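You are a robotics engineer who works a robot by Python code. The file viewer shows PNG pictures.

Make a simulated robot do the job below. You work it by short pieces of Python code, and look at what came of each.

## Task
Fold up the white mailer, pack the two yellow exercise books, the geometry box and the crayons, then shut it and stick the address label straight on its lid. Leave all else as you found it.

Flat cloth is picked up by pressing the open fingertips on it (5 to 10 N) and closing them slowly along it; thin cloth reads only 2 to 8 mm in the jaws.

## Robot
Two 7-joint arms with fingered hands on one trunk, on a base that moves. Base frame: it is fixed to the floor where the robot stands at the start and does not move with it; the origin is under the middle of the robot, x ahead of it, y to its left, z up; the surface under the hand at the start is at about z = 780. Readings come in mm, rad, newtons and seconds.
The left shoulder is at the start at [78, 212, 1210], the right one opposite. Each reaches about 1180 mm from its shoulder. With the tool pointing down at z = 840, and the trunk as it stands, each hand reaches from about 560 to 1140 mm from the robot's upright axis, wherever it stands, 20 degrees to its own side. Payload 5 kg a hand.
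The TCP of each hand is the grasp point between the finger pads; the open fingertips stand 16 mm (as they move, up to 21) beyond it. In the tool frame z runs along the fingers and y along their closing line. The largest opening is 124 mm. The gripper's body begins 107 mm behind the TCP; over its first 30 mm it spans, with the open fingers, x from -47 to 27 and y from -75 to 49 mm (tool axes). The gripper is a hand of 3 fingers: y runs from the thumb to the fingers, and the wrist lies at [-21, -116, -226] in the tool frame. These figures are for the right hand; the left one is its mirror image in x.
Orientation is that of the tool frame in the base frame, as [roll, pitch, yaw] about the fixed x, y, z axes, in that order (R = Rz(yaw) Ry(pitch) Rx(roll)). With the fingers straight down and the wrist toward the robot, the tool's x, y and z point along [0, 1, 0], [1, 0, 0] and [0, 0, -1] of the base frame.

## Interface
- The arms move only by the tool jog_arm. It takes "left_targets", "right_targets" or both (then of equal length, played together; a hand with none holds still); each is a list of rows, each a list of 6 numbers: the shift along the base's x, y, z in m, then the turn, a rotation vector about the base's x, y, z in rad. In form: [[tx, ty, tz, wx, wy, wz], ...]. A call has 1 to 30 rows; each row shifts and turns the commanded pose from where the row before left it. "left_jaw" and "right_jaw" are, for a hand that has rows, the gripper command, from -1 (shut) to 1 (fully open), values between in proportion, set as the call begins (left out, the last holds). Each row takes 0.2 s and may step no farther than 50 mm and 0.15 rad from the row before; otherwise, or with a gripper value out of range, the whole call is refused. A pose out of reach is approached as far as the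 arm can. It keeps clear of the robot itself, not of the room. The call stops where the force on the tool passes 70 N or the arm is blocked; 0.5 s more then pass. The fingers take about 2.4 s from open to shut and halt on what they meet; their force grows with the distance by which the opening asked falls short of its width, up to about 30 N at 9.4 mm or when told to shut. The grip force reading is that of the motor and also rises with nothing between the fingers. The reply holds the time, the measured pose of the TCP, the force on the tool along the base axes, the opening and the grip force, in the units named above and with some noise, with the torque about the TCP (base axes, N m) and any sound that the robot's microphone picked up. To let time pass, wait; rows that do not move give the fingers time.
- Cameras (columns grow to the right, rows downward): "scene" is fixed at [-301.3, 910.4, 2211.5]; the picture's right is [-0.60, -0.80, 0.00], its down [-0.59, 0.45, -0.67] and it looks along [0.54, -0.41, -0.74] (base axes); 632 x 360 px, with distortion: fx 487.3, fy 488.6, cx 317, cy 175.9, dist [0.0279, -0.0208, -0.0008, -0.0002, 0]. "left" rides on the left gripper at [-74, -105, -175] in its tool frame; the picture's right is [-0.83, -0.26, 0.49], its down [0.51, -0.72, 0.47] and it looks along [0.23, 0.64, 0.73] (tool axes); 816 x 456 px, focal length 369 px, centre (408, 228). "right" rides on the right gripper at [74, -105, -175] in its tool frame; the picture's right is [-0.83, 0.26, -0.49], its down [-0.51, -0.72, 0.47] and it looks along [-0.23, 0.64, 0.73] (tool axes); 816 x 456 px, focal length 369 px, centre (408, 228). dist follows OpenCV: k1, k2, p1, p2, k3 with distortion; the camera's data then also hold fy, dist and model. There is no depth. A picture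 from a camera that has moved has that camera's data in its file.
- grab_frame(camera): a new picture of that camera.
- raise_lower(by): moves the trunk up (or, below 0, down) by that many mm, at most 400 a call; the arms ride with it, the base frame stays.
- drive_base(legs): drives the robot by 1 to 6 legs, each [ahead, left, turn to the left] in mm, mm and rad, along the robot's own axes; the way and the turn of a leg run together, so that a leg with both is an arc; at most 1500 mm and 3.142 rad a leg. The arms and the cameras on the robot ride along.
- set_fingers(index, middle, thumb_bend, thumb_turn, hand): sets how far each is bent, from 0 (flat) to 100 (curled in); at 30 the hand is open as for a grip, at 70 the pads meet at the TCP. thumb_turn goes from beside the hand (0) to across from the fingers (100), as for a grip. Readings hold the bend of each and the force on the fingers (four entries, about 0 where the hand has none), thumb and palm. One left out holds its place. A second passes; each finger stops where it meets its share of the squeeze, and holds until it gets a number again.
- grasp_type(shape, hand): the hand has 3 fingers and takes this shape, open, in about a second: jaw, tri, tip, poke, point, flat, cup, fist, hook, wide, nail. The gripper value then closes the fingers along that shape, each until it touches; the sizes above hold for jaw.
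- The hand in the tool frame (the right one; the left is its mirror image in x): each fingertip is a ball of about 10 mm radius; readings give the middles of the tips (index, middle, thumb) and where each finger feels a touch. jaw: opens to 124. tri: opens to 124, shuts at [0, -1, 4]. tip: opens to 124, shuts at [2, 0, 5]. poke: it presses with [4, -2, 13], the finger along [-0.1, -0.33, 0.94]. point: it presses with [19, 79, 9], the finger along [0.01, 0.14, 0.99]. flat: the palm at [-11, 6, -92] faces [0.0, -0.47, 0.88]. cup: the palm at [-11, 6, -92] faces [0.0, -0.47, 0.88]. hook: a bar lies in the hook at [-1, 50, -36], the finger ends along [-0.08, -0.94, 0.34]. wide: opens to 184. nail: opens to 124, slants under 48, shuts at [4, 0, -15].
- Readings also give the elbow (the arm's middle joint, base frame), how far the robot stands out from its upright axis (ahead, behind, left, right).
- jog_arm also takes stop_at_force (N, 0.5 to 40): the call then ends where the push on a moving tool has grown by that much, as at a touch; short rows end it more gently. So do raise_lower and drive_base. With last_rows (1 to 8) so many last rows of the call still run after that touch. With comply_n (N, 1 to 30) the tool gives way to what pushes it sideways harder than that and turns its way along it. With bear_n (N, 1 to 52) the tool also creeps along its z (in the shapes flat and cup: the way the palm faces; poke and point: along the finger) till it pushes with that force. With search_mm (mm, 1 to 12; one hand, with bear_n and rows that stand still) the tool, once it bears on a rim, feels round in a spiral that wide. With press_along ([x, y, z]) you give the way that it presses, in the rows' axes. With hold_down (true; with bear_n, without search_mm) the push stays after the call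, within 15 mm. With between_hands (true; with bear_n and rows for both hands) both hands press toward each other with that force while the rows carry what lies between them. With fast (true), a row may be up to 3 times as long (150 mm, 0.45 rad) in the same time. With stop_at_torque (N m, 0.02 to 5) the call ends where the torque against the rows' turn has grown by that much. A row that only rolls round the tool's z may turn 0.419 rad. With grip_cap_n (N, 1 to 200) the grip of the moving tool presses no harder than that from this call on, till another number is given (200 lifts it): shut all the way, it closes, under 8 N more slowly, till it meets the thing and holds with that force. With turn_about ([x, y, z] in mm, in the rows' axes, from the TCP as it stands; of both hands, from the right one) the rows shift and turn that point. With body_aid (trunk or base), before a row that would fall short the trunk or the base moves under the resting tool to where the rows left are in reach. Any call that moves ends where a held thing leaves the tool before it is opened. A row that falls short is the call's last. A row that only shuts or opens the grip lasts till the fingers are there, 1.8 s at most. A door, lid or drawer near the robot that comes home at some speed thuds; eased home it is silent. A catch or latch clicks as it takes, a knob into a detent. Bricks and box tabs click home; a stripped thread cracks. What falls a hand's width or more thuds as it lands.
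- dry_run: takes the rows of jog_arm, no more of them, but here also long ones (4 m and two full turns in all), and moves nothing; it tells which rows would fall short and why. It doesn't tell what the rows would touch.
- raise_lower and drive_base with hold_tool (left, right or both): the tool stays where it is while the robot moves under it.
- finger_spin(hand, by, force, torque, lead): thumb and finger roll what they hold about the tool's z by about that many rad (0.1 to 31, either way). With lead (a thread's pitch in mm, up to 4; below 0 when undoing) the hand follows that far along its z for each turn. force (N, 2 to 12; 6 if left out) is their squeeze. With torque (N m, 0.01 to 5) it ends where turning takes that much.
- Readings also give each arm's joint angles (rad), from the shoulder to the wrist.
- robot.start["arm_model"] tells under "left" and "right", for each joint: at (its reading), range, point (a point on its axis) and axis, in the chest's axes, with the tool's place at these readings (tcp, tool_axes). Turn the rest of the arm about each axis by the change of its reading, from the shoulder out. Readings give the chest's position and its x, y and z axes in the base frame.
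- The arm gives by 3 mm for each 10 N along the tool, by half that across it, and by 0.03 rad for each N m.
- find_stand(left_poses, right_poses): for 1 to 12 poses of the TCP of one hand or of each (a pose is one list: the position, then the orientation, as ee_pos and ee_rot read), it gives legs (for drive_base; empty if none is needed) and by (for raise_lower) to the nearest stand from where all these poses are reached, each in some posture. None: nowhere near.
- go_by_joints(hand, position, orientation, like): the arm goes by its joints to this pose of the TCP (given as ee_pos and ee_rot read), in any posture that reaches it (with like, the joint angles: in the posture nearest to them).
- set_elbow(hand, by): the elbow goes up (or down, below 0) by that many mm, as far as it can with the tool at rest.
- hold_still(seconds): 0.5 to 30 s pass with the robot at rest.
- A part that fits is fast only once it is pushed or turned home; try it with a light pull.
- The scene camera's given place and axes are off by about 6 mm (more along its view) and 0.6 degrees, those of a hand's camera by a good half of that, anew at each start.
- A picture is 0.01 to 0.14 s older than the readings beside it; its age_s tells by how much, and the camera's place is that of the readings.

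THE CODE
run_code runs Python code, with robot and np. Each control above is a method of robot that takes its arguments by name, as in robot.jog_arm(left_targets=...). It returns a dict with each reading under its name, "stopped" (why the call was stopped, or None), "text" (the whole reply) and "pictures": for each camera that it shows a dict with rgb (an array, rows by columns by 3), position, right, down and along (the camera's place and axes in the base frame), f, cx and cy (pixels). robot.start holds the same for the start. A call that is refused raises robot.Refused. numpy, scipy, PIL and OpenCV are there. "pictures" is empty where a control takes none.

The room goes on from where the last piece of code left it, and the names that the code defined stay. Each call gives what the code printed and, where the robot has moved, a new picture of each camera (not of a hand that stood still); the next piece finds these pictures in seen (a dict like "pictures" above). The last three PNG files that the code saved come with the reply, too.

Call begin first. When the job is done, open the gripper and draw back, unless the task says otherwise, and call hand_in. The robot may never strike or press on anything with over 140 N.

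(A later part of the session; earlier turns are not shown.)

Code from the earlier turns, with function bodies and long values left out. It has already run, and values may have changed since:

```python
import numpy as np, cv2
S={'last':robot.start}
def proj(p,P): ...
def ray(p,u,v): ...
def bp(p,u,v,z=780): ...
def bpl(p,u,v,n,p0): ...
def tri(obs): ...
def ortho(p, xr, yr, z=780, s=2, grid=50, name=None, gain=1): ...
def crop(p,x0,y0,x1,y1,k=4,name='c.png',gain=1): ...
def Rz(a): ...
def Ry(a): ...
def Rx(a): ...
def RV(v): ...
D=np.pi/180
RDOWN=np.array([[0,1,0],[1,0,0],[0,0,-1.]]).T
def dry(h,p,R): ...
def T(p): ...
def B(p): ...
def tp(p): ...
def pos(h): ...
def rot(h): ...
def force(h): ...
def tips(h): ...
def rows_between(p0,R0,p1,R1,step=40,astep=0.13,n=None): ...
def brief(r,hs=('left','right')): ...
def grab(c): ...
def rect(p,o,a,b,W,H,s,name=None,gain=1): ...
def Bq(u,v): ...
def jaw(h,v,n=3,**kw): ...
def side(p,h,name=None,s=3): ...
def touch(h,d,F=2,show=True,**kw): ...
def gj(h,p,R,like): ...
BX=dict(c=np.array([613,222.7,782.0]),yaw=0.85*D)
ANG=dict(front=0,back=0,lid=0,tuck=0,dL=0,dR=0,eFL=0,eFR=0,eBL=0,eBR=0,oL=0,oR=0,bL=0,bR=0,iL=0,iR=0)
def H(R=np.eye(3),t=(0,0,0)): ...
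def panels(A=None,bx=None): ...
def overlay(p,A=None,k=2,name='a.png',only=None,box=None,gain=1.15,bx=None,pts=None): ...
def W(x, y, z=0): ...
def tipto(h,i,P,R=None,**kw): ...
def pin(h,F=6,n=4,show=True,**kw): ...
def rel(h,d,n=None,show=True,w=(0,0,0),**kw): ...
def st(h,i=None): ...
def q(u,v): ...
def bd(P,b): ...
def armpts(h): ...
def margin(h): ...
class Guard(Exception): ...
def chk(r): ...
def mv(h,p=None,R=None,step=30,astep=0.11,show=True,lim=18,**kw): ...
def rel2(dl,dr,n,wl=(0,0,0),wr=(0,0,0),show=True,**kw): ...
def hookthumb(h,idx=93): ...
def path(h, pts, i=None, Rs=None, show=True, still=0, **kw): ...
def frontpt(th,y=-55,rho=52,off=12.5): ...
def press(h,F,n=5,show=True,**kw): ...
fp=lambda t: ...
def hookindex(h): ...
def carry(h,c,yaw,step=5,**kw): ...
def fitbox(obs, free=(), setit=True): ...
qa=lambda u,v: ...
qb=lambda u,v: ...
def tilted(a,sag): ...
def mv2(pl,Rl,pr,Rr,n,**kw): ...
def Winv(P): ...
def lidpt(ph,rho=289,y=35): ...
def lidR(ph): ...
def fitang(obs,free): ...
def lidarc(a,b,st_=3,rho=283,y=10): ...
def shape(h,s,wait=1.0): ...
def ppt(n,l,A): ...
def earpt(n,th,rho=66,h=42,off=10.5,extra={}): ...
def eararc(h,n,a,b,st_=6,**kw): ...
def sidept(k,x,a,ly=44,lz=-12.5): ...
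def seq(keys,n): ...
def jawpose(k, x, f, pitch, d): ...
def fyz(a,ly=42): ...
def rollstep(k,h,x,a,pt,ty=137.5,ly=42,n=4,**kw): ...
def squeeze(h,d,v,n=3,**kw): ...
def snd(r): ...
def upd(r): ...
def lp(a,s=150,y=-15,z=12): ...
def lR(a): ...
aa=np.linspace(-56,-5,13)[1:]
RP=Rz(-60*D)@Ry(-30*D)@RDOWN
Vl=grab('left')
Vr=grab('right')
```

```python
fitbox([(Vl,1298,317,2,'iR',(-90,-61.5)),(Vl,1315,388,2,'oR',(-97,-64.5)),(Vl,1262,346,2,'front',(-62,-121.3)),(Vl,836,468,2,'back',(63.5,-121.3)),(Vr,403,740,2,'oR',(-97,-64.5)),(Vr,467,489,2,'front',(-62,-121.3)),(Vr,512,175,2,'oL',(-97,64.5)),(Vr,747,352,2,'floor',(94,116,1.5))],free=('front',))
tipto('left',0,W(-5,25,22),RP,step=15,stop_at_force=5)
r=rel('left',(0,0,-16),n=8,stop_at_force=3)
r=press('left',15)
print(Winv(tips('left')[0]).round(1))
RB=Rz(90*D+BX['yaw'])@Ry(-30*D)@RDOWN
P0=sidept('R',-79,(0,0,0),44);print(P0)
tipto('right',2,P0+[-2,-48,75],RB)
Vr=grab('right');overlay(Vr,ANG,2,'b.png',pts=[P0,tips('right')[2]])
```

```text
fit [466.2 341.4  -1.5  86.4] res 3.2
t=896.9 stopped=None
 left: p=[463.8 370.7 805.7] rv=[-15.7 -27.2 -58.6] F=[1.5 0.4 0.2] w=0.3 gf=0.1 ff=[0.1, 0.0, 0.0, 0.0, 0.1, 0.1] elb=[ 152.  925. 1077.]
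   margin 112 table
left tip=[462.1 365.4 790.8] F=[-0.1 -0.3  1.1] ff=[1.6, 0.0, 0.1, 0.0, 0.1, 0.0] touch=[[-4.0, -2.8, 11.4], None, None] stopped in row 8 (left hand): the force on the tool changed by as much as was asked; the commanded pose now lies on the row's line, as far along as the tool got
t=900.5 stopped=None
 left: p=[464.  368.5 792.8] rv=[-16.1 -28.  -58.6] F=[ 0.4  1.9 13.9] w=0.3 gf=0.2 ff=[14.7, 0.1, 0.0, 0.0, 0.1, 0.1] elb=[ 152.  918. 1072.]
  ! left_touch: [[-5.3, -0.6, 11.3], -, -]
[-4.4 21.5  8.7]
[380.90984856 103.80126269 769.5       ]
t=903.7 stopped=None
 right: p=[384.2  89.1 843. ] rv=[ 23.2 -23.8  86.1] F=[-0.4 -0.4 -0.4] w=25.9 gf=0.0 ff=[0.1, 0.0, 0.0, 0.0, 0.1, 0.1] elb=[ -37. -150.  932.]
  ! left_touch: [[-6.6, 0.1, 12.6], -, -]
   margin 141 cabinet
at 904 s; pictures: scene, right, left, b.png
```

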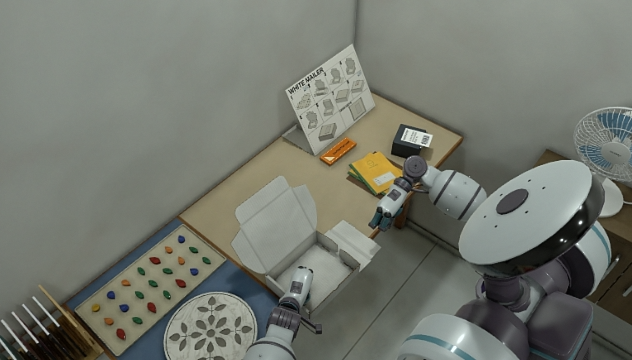

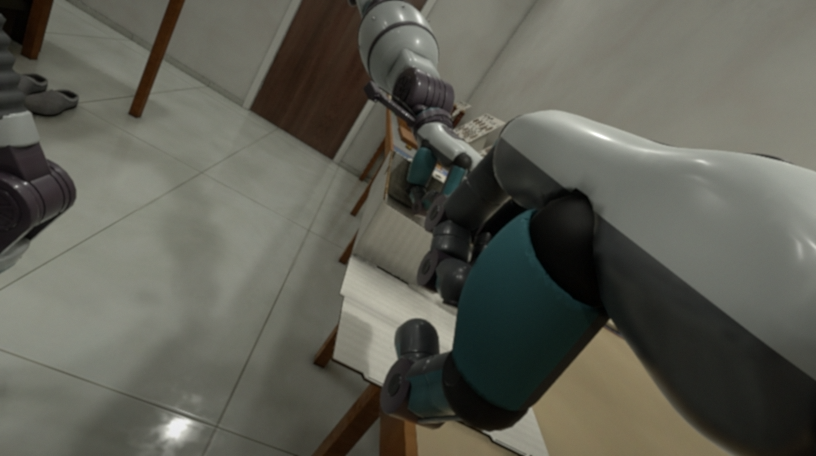

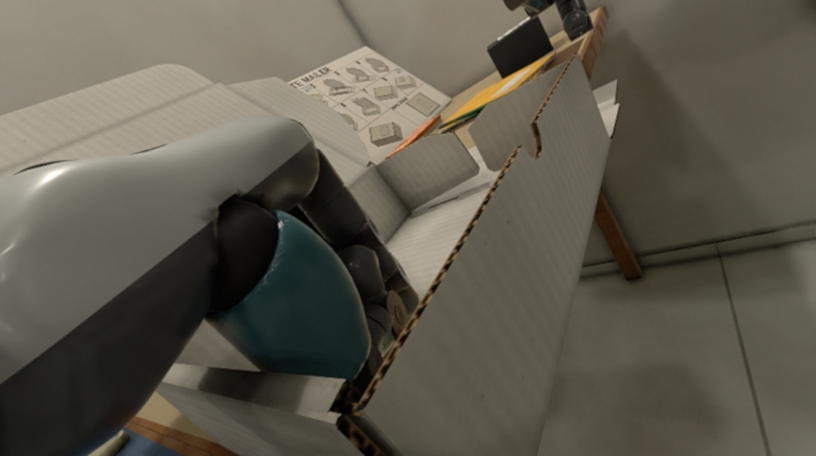

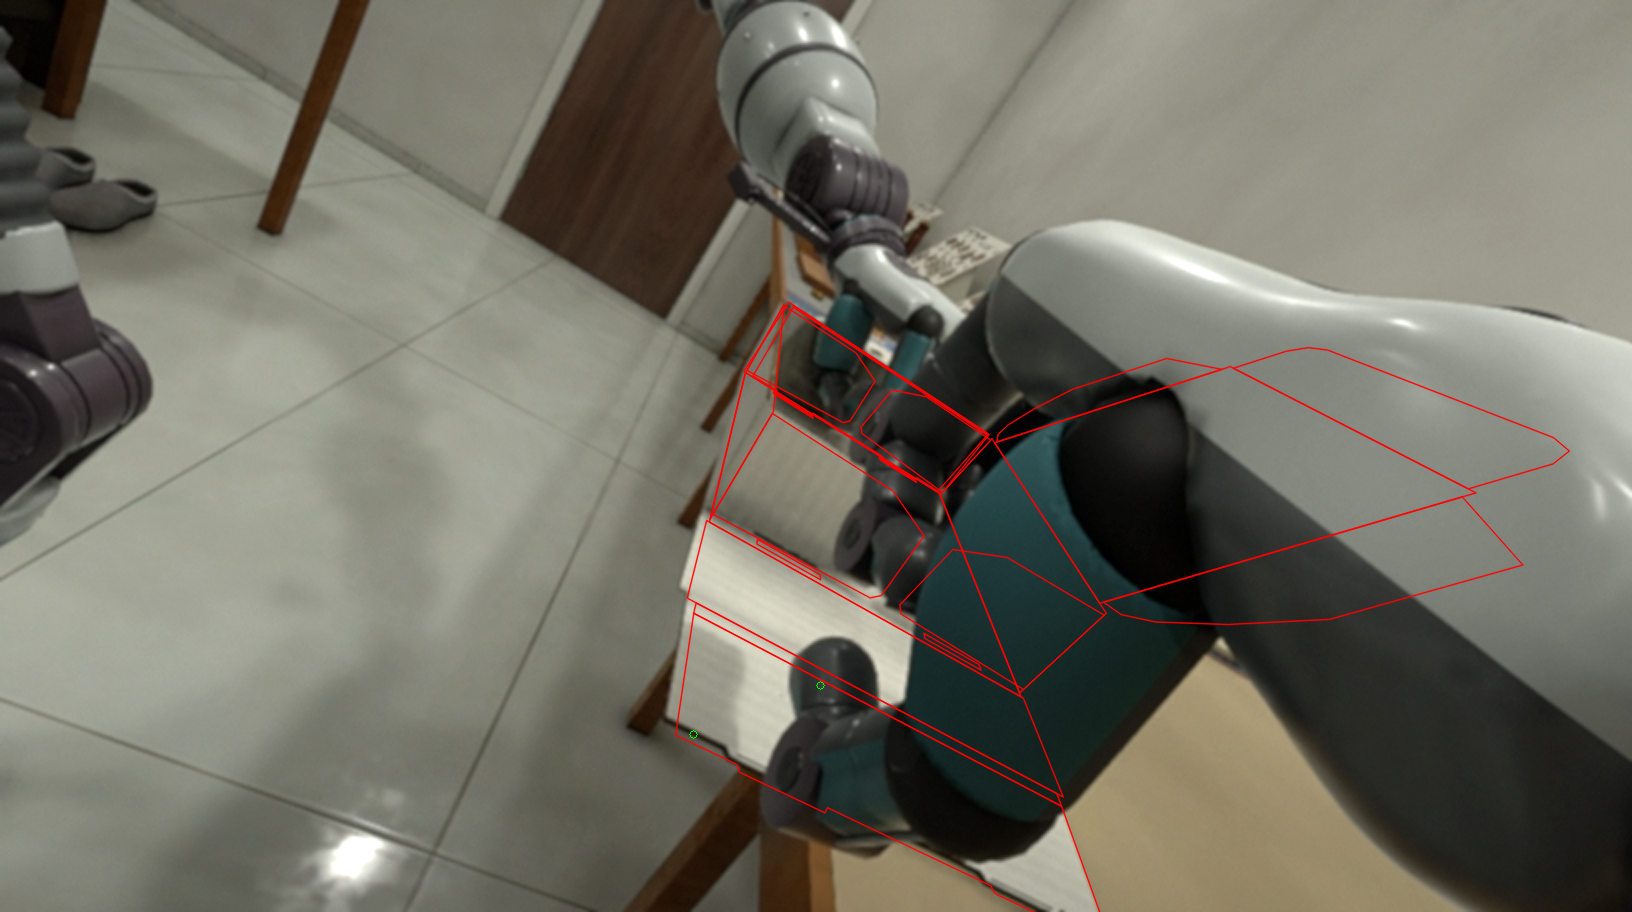

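```python
tipto('right',2,P0+[2,-42,-6],RB,step=12,stop_at_force=5)
tipto('right',2,P0+[2,2,-6],RB,step=10,stop_at_force=4)
print(tips('right').round(1))
K=seq([(-77,0,0,0),(-77,6,3,3),(-75,20,8,8),(-60,30,12,12)],[3,5,4])
path('right',[sidept('R',-77,(0,0,0),42,-17)]+[sidept('R',q[0],q[1:],42) for q in K],i=2,still=2)
S['iright']=2
brief(S['last'])
A=dict(oR=30,bR=12,iR=12);ON=['oR','bR','iR','front']
Vl=grab('left');overlay(Vl,A,2,'a.png',only=ON)
```

```text
t=907.4 stopped=None
 right: p=[386.2  92.8 764.7] rv=[ 23.2 -23.8  86. ] F=[ 0.   0.5 -0.1] w=25.9 gf=0.0 ff=[0.0, 0.1, 0.0, 0.1, 0.0, 0.0] elb=[ -42. -129.  918.]
  ! left_touch: [[-5.7, -3.3, 8.6], -, -]
   margin 67 table
t=909.7 stopped=None
 right: p=[386.2 141.  766.7] rv=[ 22.7 -23.6  86.9] F=[-0.1  0.5 -0.3] w=25.9 gf=0.1 ff=[0.1, 0.1, 0.1, 0.0, 0.0, 0.0] elb=[ -38. -111.  906.]
  ! left_touch: [[-5.3, -3.0, 10.0], -, -]
   margin 71 table
[[377.2  99.5 806.2]
 [398.2 108.8 814.5]
 [382.8 107.9 766.4]]
right tip=[399.4 121.7 843.9] F=[-0.4 -0.9 -1.3] ff=[0.0, 0.0, 0.0, 0.0, 1.6, 0.0] touch=[None, None, [2.6, -21.0, -17.9]] 
t=912.9 stopped=None
 left: p=[463.5 370.2 791.5] rv=[-15.6 -28.  -58.5] F=[-1.3  1.3 12.9] w=0.3 gf=0.1 ff=[14.0, 0.0, 0.0, 0.1, 3.0, 0.1] elb=[ 149.  916. 1070.]
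 right: p=[402.3 155.8 844.4] rv=[ 22.9 -23.7  86.8] F=[-0.4 -0.9 -1.3] w=26.3 gf=0.6 ff=[0.0, 0.0, 0.0, 0.0, 1.6, 0.0] elb=[ -15. -123.  917.]
  ! left_touch: [[-4.2, -1.1, 10.5], -, [3.6, -55.8, -94.2]]
  ! right_touch: [-, -, [2.6, -21.0, -17.9]]
at 913 s; pictures: scene, right, a.png
```

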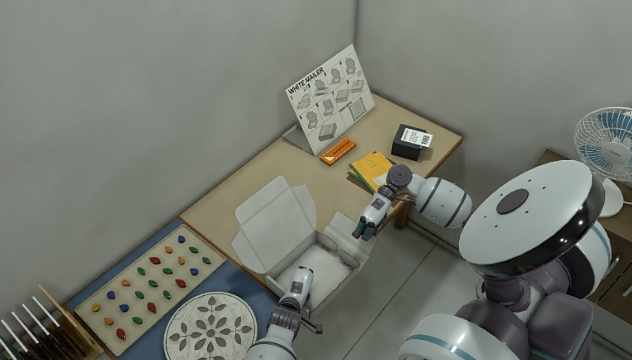

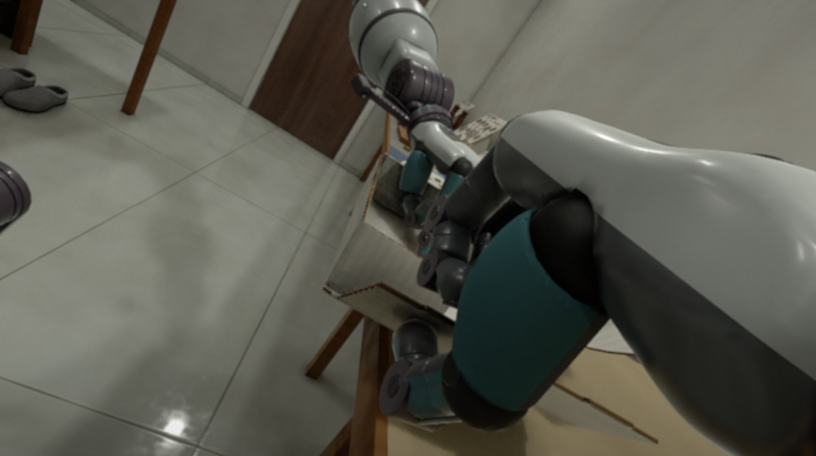

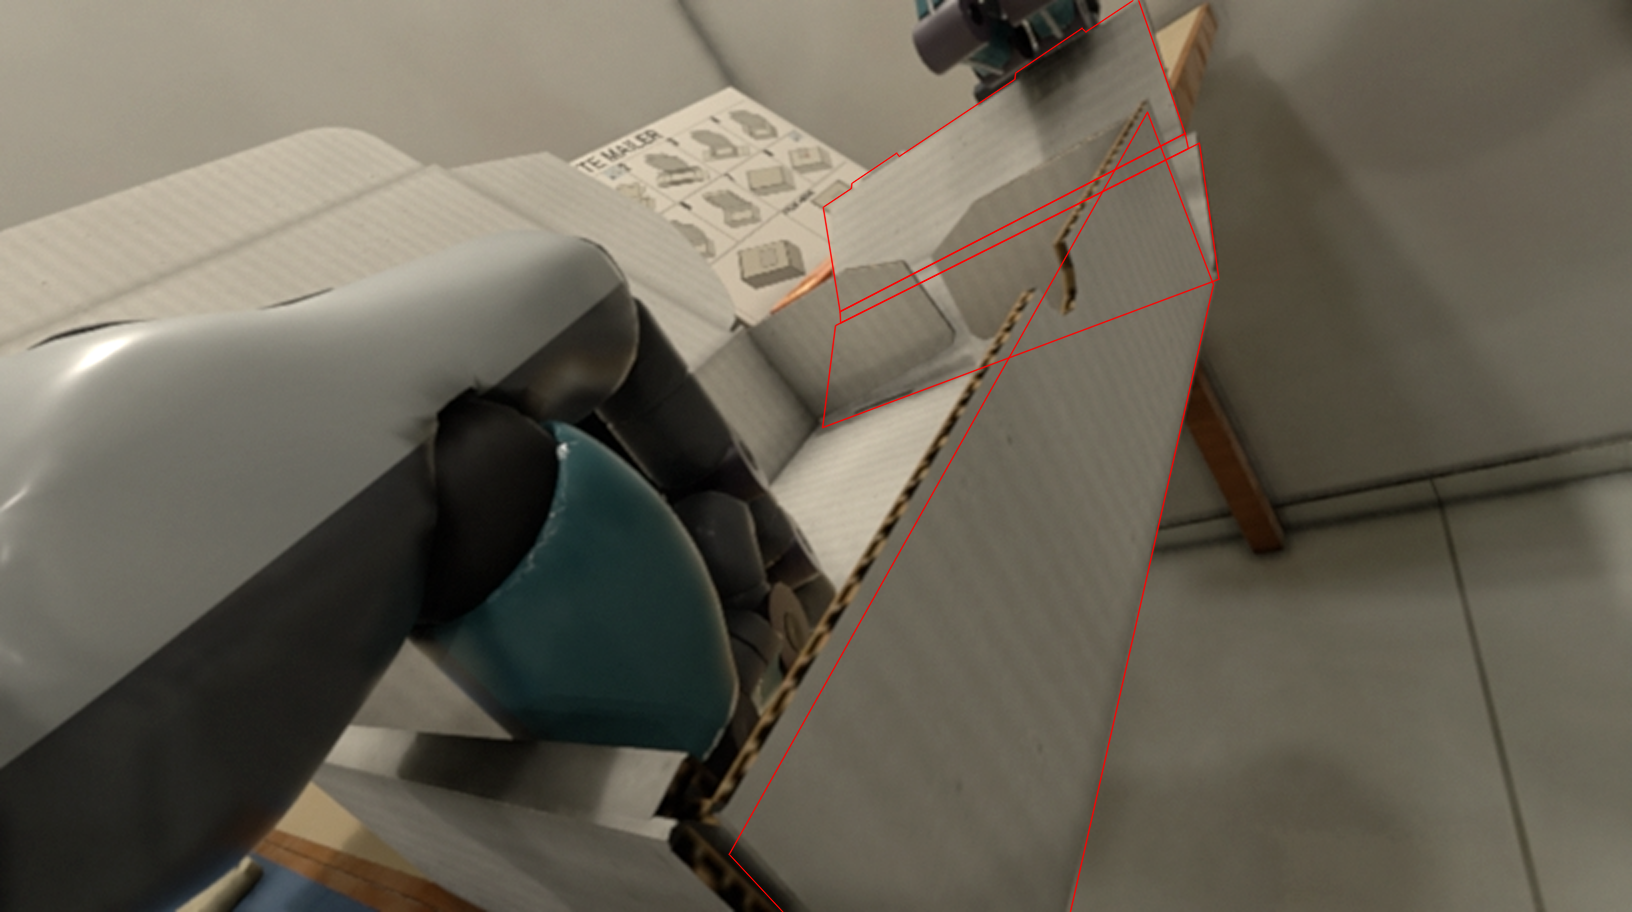

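```python
def RR(p): return Rz(90*D+BX['yaw'])@Ry(p*D)@RDOWN
K=seq([(-60,30,12,12),(-20,45,13,13),(-10,65,13,13),(-10,86,13,13)],[5,5,5])
Rs=[RR(p) for p in np.r_[np.linspace(-30,-30,5),np.linspace(-30,-25,5),np.linspace(-25,-15,5)]]
path('right',[sidept('R',q[0],q[1:],42) for q in K],Rs=Rs,still=2); st('left'); print(margin('right'))
K=seq([(-10,86,13,13),(-10,90,20,18),(-10,90,45,22),(-10,90,68,22)],[2,6,6])
Rs=[RR(p) for p in np.linspace(-15,5,len(K))]
path('right',[sidept('R',q[0],q[1:],42) for q in K[:8]],Rs=Rs[:8],still=0); st('left'); print(margin('right'))
A=dict(oR=90,bR=45,iR=22)
Vl=grab('left');overlay(Vl,A,2,'a.png',only=ON)
```

```text
right tip=[453.4 216.9 895.8] F=[ 1.4 -1.2  0.3] ff=[0.0, 0.0, 0.0, 0.1, 1.8, 0.0] touch=[None, None, [-3.3, -22.0, -4.7]] 
left tip=[461.8 364.2 789.2] F=[-1.3  2.2 13.4] ff=[12.6, 0.0, 0.1, 0.0, 2.2, 0.0] touch=[[-4.8, -0.8, 10.2], None, [3.1, -56.2, -93.3]] 
(np.float64(177.67256588259806), 'table')
right tip=[454.6 257.7 881.8] F=[-0.2 -0.7  1.8] ff=[0.0, 0.0, 0.0, 0.0, 2.8, 0.0] touch=[None, None, [-2.4, -22.2, -5.0]] 
left tip=[461.8 364.2 789.1] F=[-3.5  3.1 13.3] ff=[12.8, 0.1, 0.0, 0.1, 2.8, 0.1] touch=[[-4.3, -0.6, 10.6], None, [1.9, -55.3, -93.7]] 
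(np.float64(176.5209963863528), 'table')
at 918 s; pictures: scene, right, a.png
```

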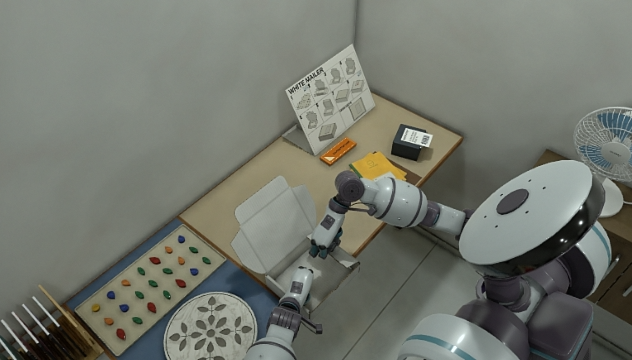

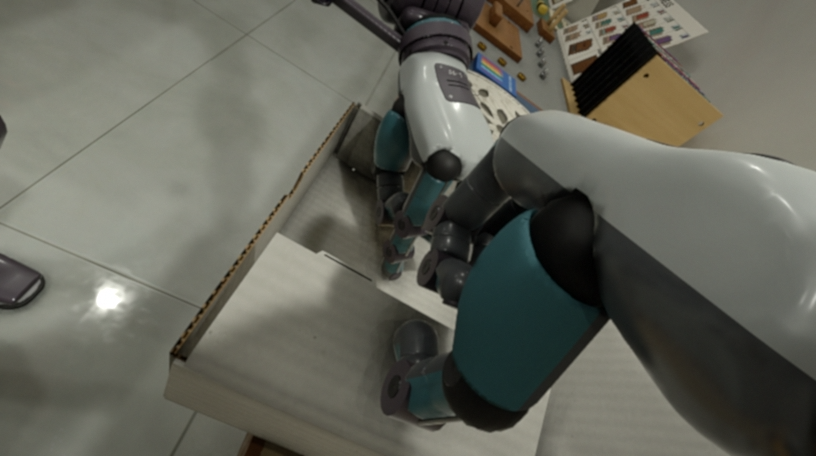

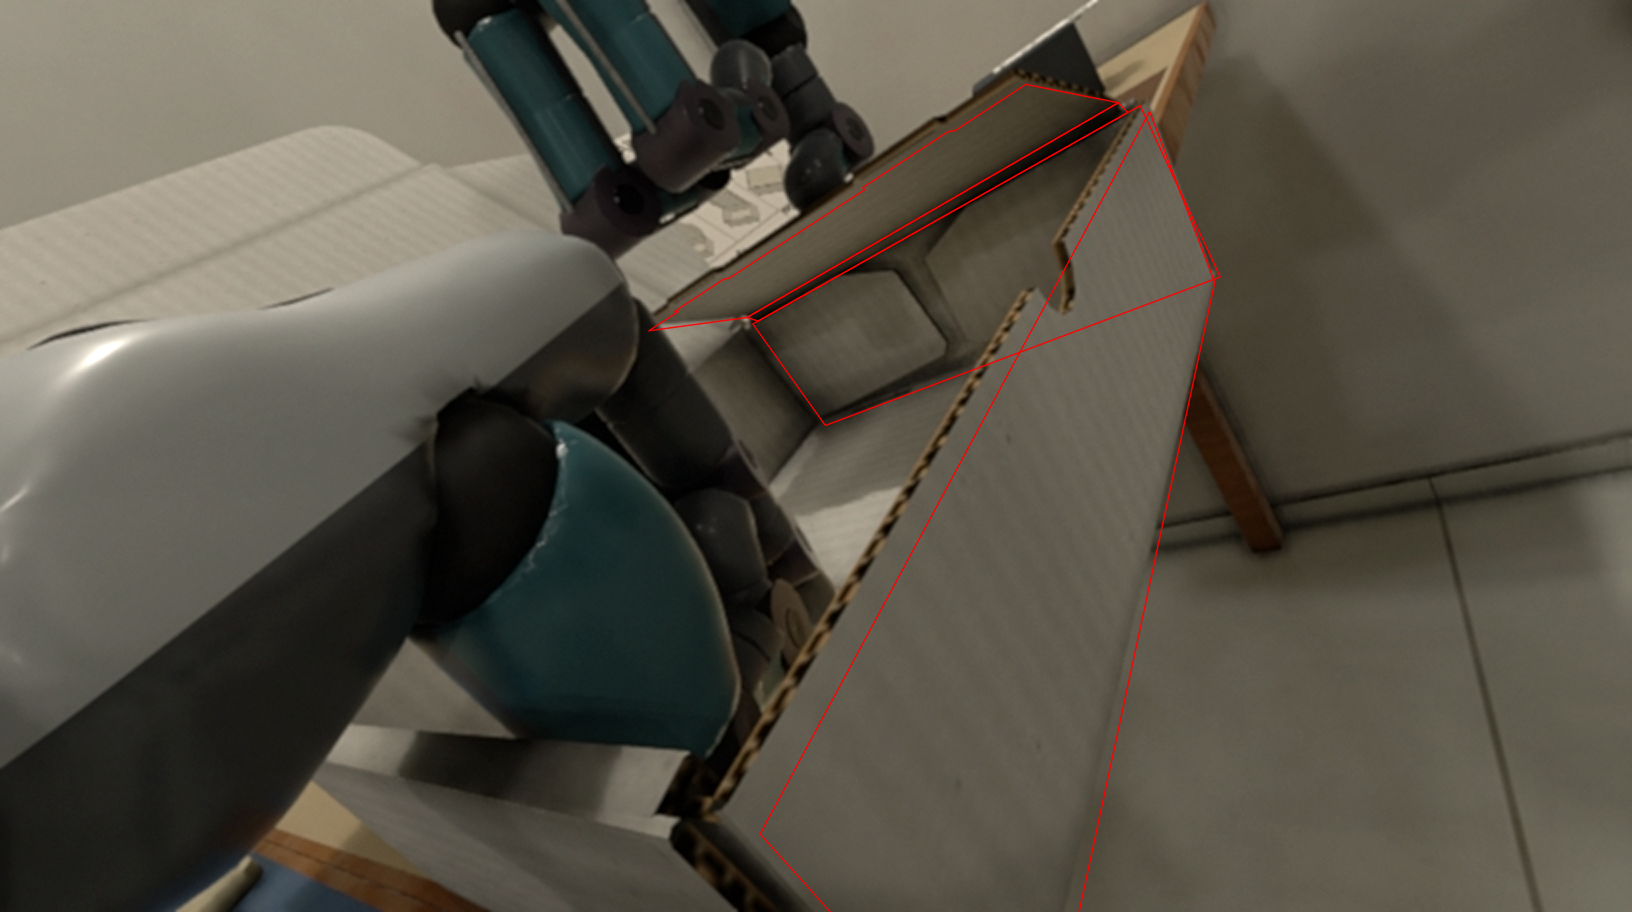

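```python
path('right',[sidept('R',q[0],q[1:],42) for q in K[8:]],Rs=Rs[8:],still=1); st('left')
K=seq([(-10,90,68,22),(-10,90,78,27)],[4])
path('right',[sidept('R',q[0],q[1:],42) for q in K],Rs=[RR(p) for p in np.linspace(4,2,4)],still=3); st('left')
Vr=grab('right');overlay(Vr,dict(oR=90,bR=78,iR=27),2,'a.png',only=ON)
K=seq([(-10,90,78,27),(-10,90,60,10),(-10,85,45,3),(-10,65,42,0),(-10,50,35,0)],[4,3,4,4])
path('right',[sidept('R',q[0],q[1:],42,-14) for q in K],Rs=[RR(p) for p in np.linspace(2,-20,len(K))])
rel('right',(0,-45,50),n=4)
shape('right','jaw'); r=jaw('right',-0.1); r=upd(robot.hold_still(seconds=0.5)); brief(r)
Vl=grab('left');Vr=grab('right');A=dict(oR=67,bR=50,iR=12)
overlay(Vl,A,2,'b.png',only=ON);overlay(Vr,A,2,'c.png',only=ON)
```

```text
right tip=[451.3 265.4 862.2] F=[0.4 0.1 2. ] ff=[0.1, 0.0, 0.1, 0.0, 2.0, 0.0] touch=[None, None, [-2.8, -20.6, -5.8]] 
left tip=[462.9 362.7 789. ] F=[-2.6  2.1 11.8] ff=[12.7, 0.1, 0.0, 0.0, 3.0, 0.1] touch=[[-4.2, 0.2, 9.8], None, [3.6, -56.2, -92.9]] 
right tip=[456.8 267.3 848. ] F=[-1.2  0.4  2.2] ff=[0.1, 0.1, 0.1, 0.0, 2.5, 0.0] touch=[None, None, [1.6, -30.7, -6.2]] 
left tip=[461.9 364.3 788.8] F=[-1.3  1.5 13. ] ff=[12.4, 0.0, 0.0, 0.1, 2.3, 0.0] touch=[[-4.3, -0.3, 10.0], None, [2.8, -57.5, -92.7]] 
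right tip=[452.2 159.2 878.4] F=[-0.6 -0.2 -0.7] ff=[0.0, 0.0, 0.0, 0.0, 0.0, 0.0] touch=None 
right tip=[452.  114.7 927.3] F=[ 0.4  0.4 -0.5] ff=[0.0, 0.1, 0.0, 0.1, 0.0, 0.1] touch=None 
jaw [[8.9, 69.8, 3.5], [-15.3, 70.7, 4.7], [-0.7, -71.7, 1.9]] [30.0, 30.0, 34.0, 97.0] 117.9
t=932.4 stopped=None
 left: p=[463.7 370.5 791.4] rv=[-15.7 -27.8 -58.5] F=[-1.2  0.7 11.8] w=0.3 gf=0.1 ff=[11.9, 0.0, 0.0, 0.0, 1.0, 0.0] elb=[ 149.  916. 1073.]
 right: p=[454.5 147.7 922.7] rv=[ 15.7 -15.7  87.5] F=[-0.6 -0.1 -0.2] w=55.0 gf=0.1 ff=[0.1, 0.0, 0.1, 0.0, 0.0, 0.1] elb=[  61. -145.  957.]
  ! left_touch: [[-3.7, -0.3, 10.2], -, [1.8, -56.1, -94.1]]
at 932 s; pictures: scene, right, a.png, b.png, c.png
```

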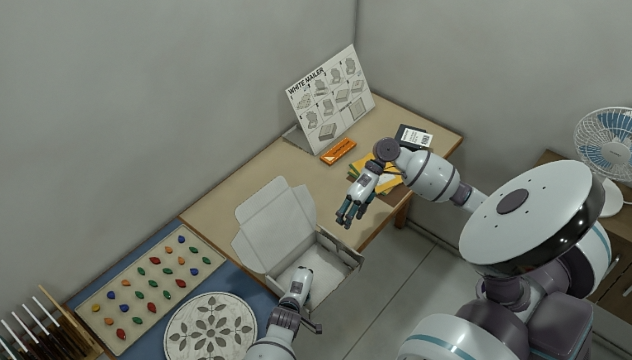

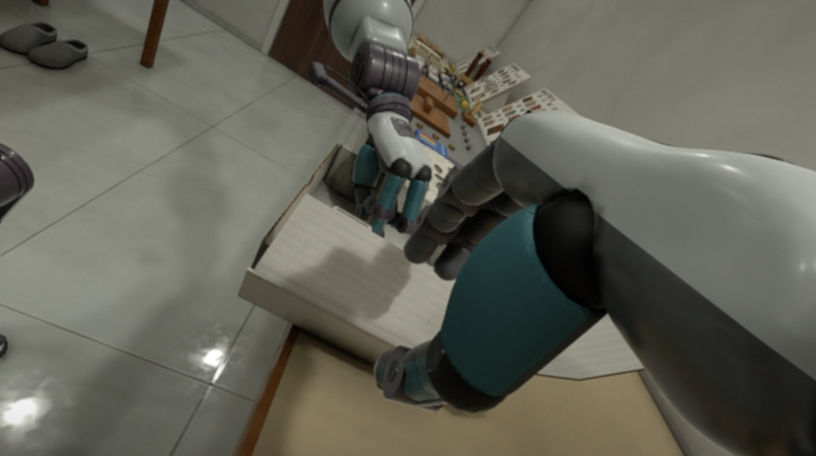

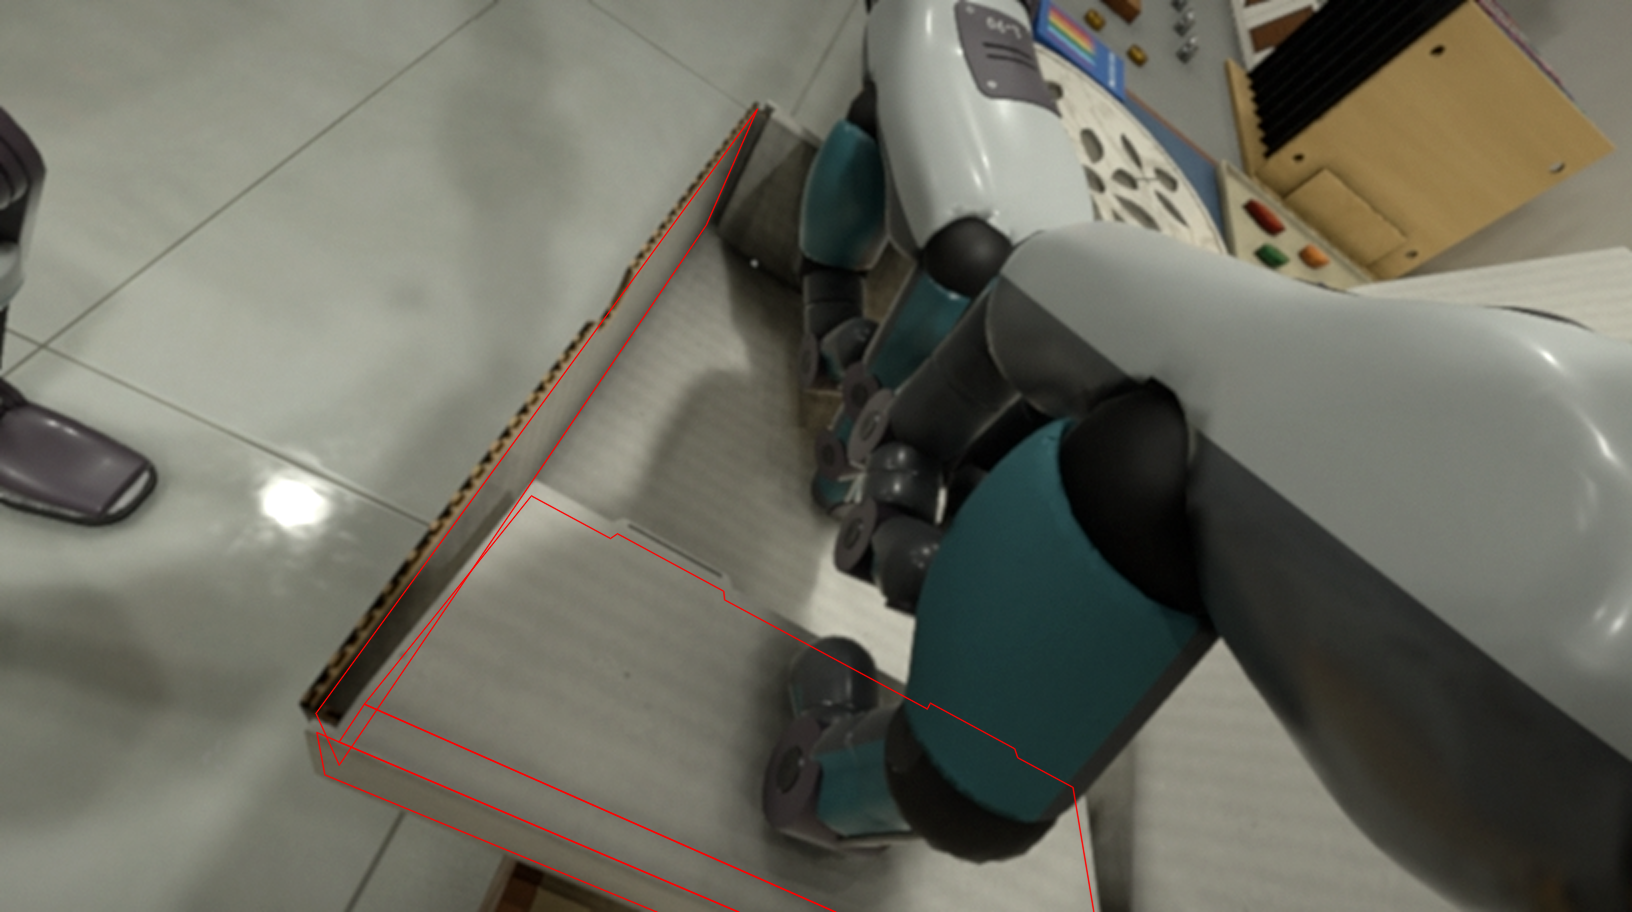

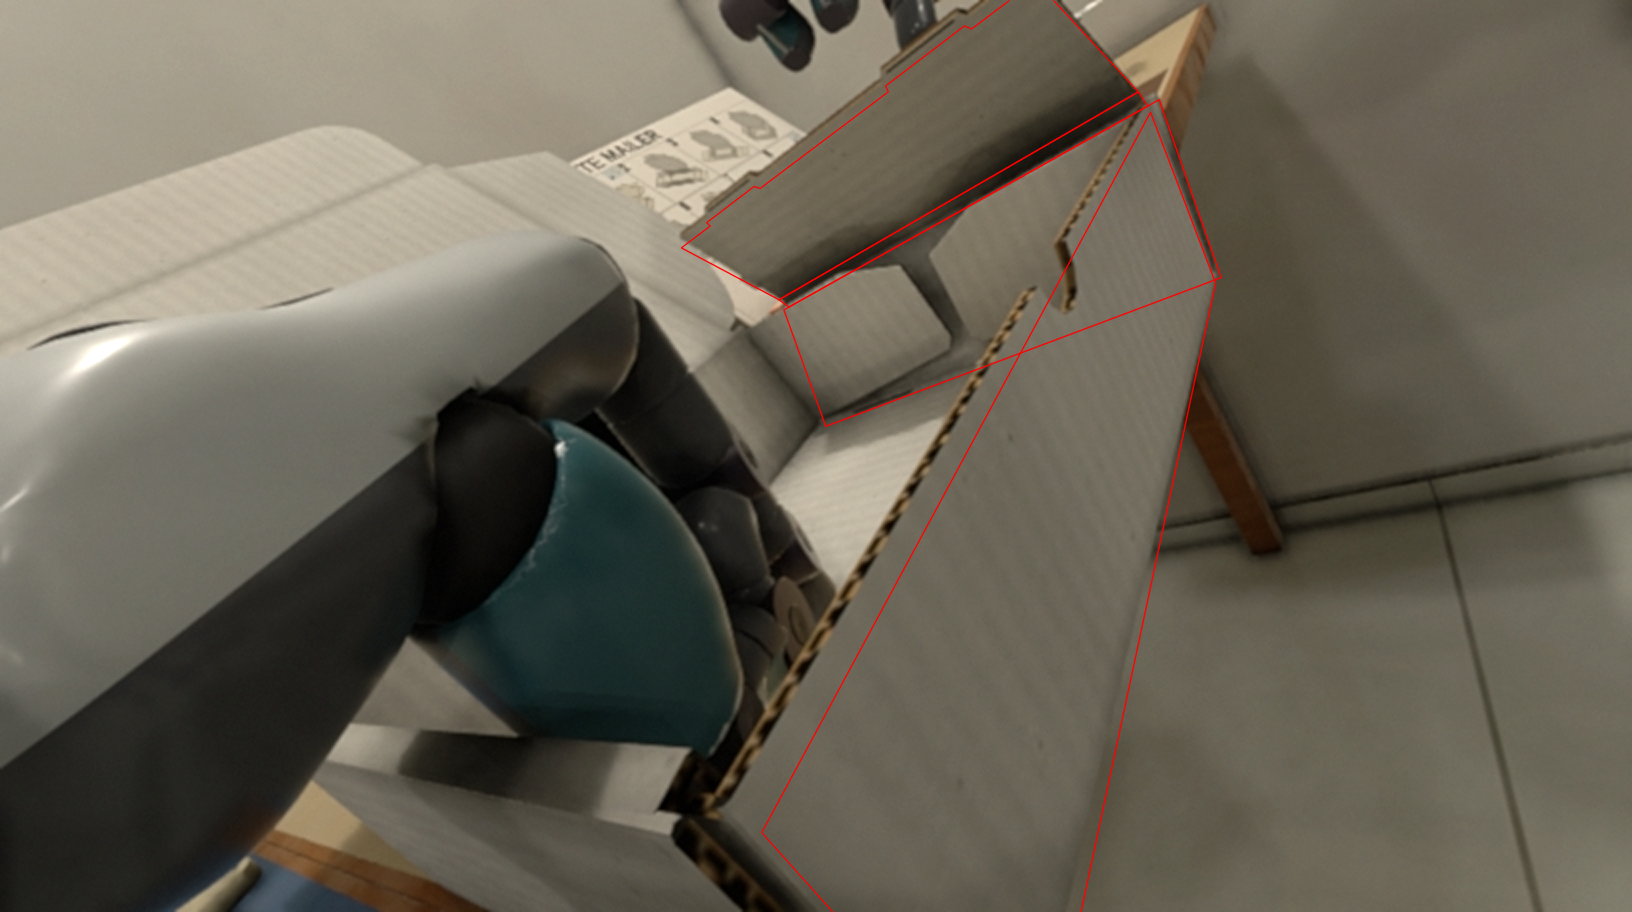

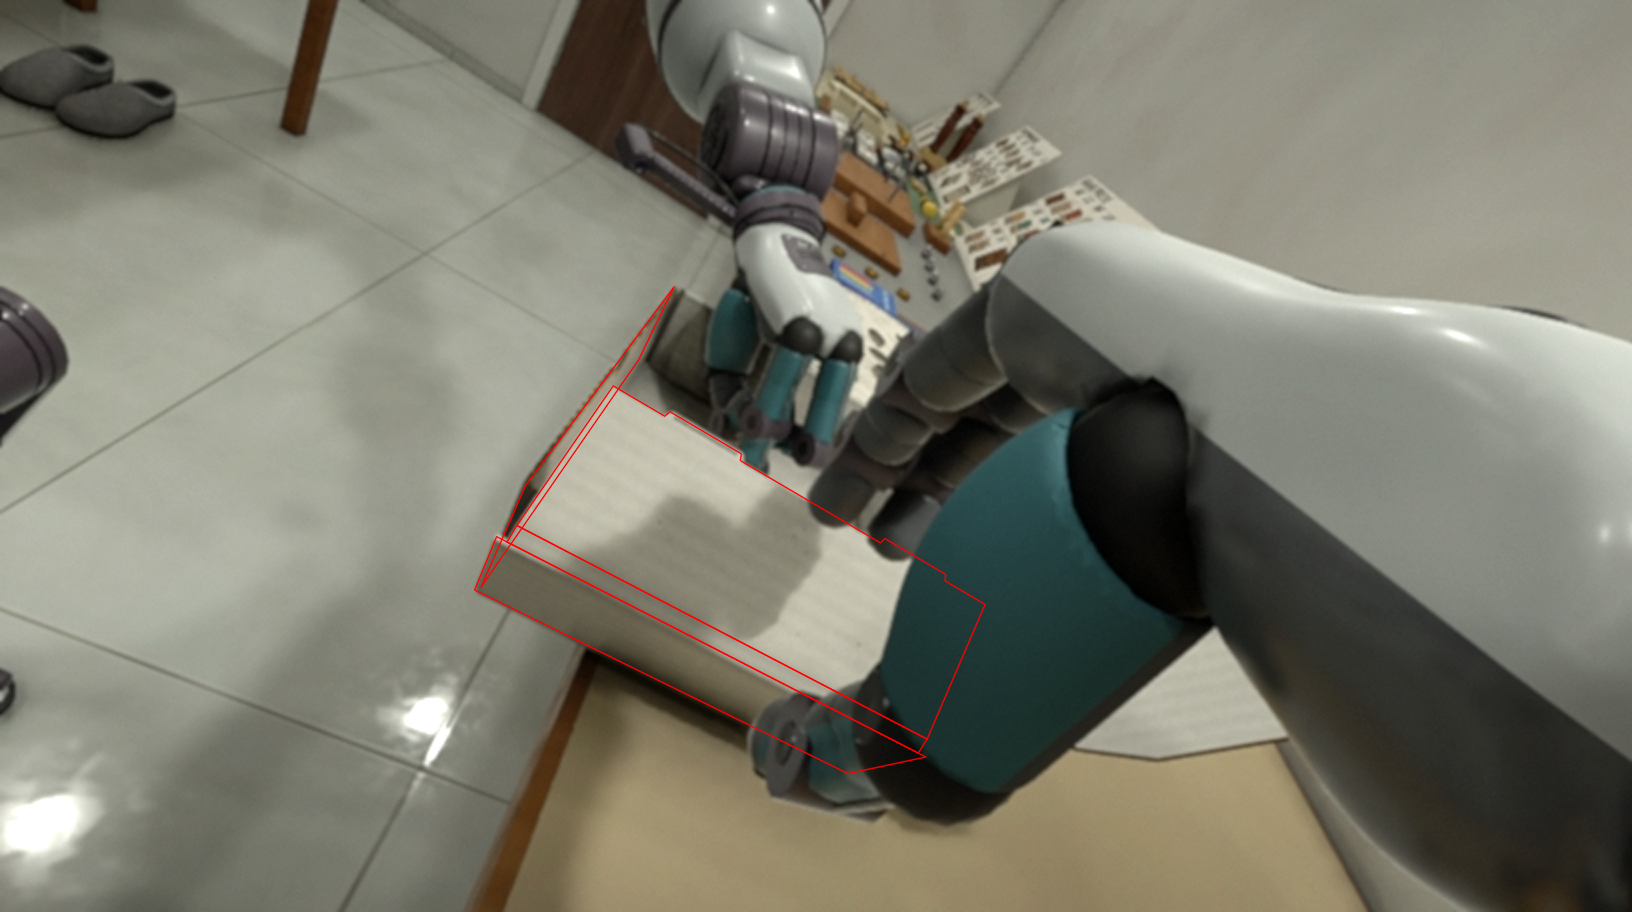

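```python
p,R=jawpose('R',-3,fyz((67,48,12),46)+[14,16],-35,76); mv('right',p,R,step=15)
for a,pt in [((67,48,12),-35),((80,55,16),-35),((90,66,22),-30)]:
    p,R=jawpose('R',-3,fyz(a,46),pt,76); mv('right',p,R,step=7,astep=0.04,show=False); st('right',0); print([Winv(t).round() for t in tips('right')])
for a,pt in [((90,78,27),-20),((90,85,35),-12),((90,90,45),-6),((90,90,56),-3),((90,90,66),-2)]:
    for t in range(3):
        r=rollstep('R','right',-3,a,pt,ty=136.5,ly=48,grip_cap_n=30)
        if not r['stopped']: break
brief(r)
Vl=grab('left');overlay(Vl,dict(oR=90,bR=90,iR=66),2,'b.png',only=ON)
```

```text
t=933.4 stopped=None
 right: p=[459.3 165.8 888.9] rv=[ 27.3 -28.   85.3] F=[-0.1  1.1  0.3] w=54.9 gf=0.0 ff=[0.0, 0.0, 0.0, 0.0, 0.0, 0.1] elb=[  40. -105.  922.]
  ! left_touch: [[-4.5, -0.3, 9.6], -, [2.7, -55.8, -94.2]]
   margin 131 table
right tip=[450.2 212.9 892.9] F=[-0.3 -0.3  0.7] ff=[0.4, 0.1, 0.1, 0.1, 0.0, 0.0] touch=[[14.2, 39.5, 16.3], None, None] 
[array([ -13., -129.,  111.]), array([  12., -128.,  111.]), array([  -4., -192.,   68.])]
right tip=[451.1 245.3 883.5] F=[ 0.2 -0.1  0.9] ff=[0.8, 0.1, 0.1, 0.1, 0.1, 0.0] touch=[[13.6, 39.9, 15.9], None, None] 
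[array([-13., -96., 102.]), array([ 11., -96., 102.]), array([  -4., -160.,   59.])]
right tip=[453.9 269.4 864.4] F=[1.  0.6 0. ] ff=[0.1, 1.2, 0.0, 0.0, 0.1, 0.1] touch=[None, [-21.0, 34.0, 15.8], None] 
[array([-10., -72.,  82.]), array([ 15., -72.,  82.]), array([  -2., -138.,   45.])]
right tip=[453.  270.9 847.7] F=[ 0.4 -1.7  2.1] ff=[0.2, 1.6, 0.0, 0.0, 0.6, 0.0] touch=[None, [-13.1, 33.3, 15.9], [0.7, -25.4, 6.7]] 
    (90, 78, 27) d 73 [array([-11., -71.,  66.]), array([ 13., -70.,  66.]), array([  -2., -137.,   42.])] w 50.1
right tip=[452.4 270.9 832.7] F=[ 0.4 -2.2  3.2] ff=[0.9, 1.2, 0.0, 0.0, 1.6, 0.0] touch=[[7.8, 27.0, 11.7], [-19.4, 31.9, 14.6], [0.4, -26.6, 5.9]] 
    (90, 85, 35) d 68 [array([-12., -71.,  51.]), array([ 12., -70.,  52.]), array([  -4., -137.,   37.])] w 47.9
right tip=[452.5 265.6 823.2] F=[-0.5 -0.9  3.3] ff=[1.6, 1.7, 0.0, 0.1, 4.3, 0.0] touch=[[9.1, 23.2, 10.4], [-15.0, 28.9, 16.1], [-0.1, -22.0, 5.0]] 
    (90, 90, 45) d 62 [array([-12., -76.,  41.]), array([ 13., -72.,  41.]), array([  -3., -134.,   36.])] w 42.6
right tip=[452.  256.9 813.4] F=[-1.2 -1.   3.7] ff=[2.2, 0.7, 0.0, 0.0, 1.9, 0.0] touch=[[8.4, 19.1, 8.7], [-16.9, 20.4, 11.2], [-0.8, -18.6, 3.9]] 
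    (90, 90, 56) d 56 [array([-12., -85.,  31.]), array([ 13., -82.,  31.]), array([  -3., -137.,   28.])] w 34.5
right tip=[452.1 254.7 808.3] F=[-0.3 -1.5  4.7] ff=[2.0, 0.0, 0.0, 0.1, 2.9, 0.2] touch=[[9.2, 16.1, 8.3], None, [0.0, -15.4, 4.5]] 
    (90, 90, 66) d 50 [array([-12., -87.,  26.]), array([ 13., -85.,  26.]), array([  -3., -135.,   26.])] w 31.4
t=945.1 stopped=None
 left: p=[463.6 370.2 791.4] rv=[-15.7 -27.8 -58.5] F=[-1.4  1.4 12.3] w=0.3 gf=0.0 ff=[11.9, 0.0, 0.1, 0.1, 0.9, 0.0] elb=[ 148.  919. 1068.]
 right: p=[460.2 231.2 811.6] rv=[ 1.3 -1.6 88. ] F=[-0.3 -1.5  4.7] w=31.4 gf=2.6 ff=[2.0, 0.0, 0.0, 0.1, 2.9, 0.2] elb=[ 97. -94. 937.]
  ! left_touch: [[-4.4, -0.3, 10.0], -, [3.0, -56.0, -94.2]]
  ! right_touch: [[9.2, 16.1, 8.3], -, [0.0, -15.4, 4.5]]
at 945 s; pictures: scene, right, b.png
```

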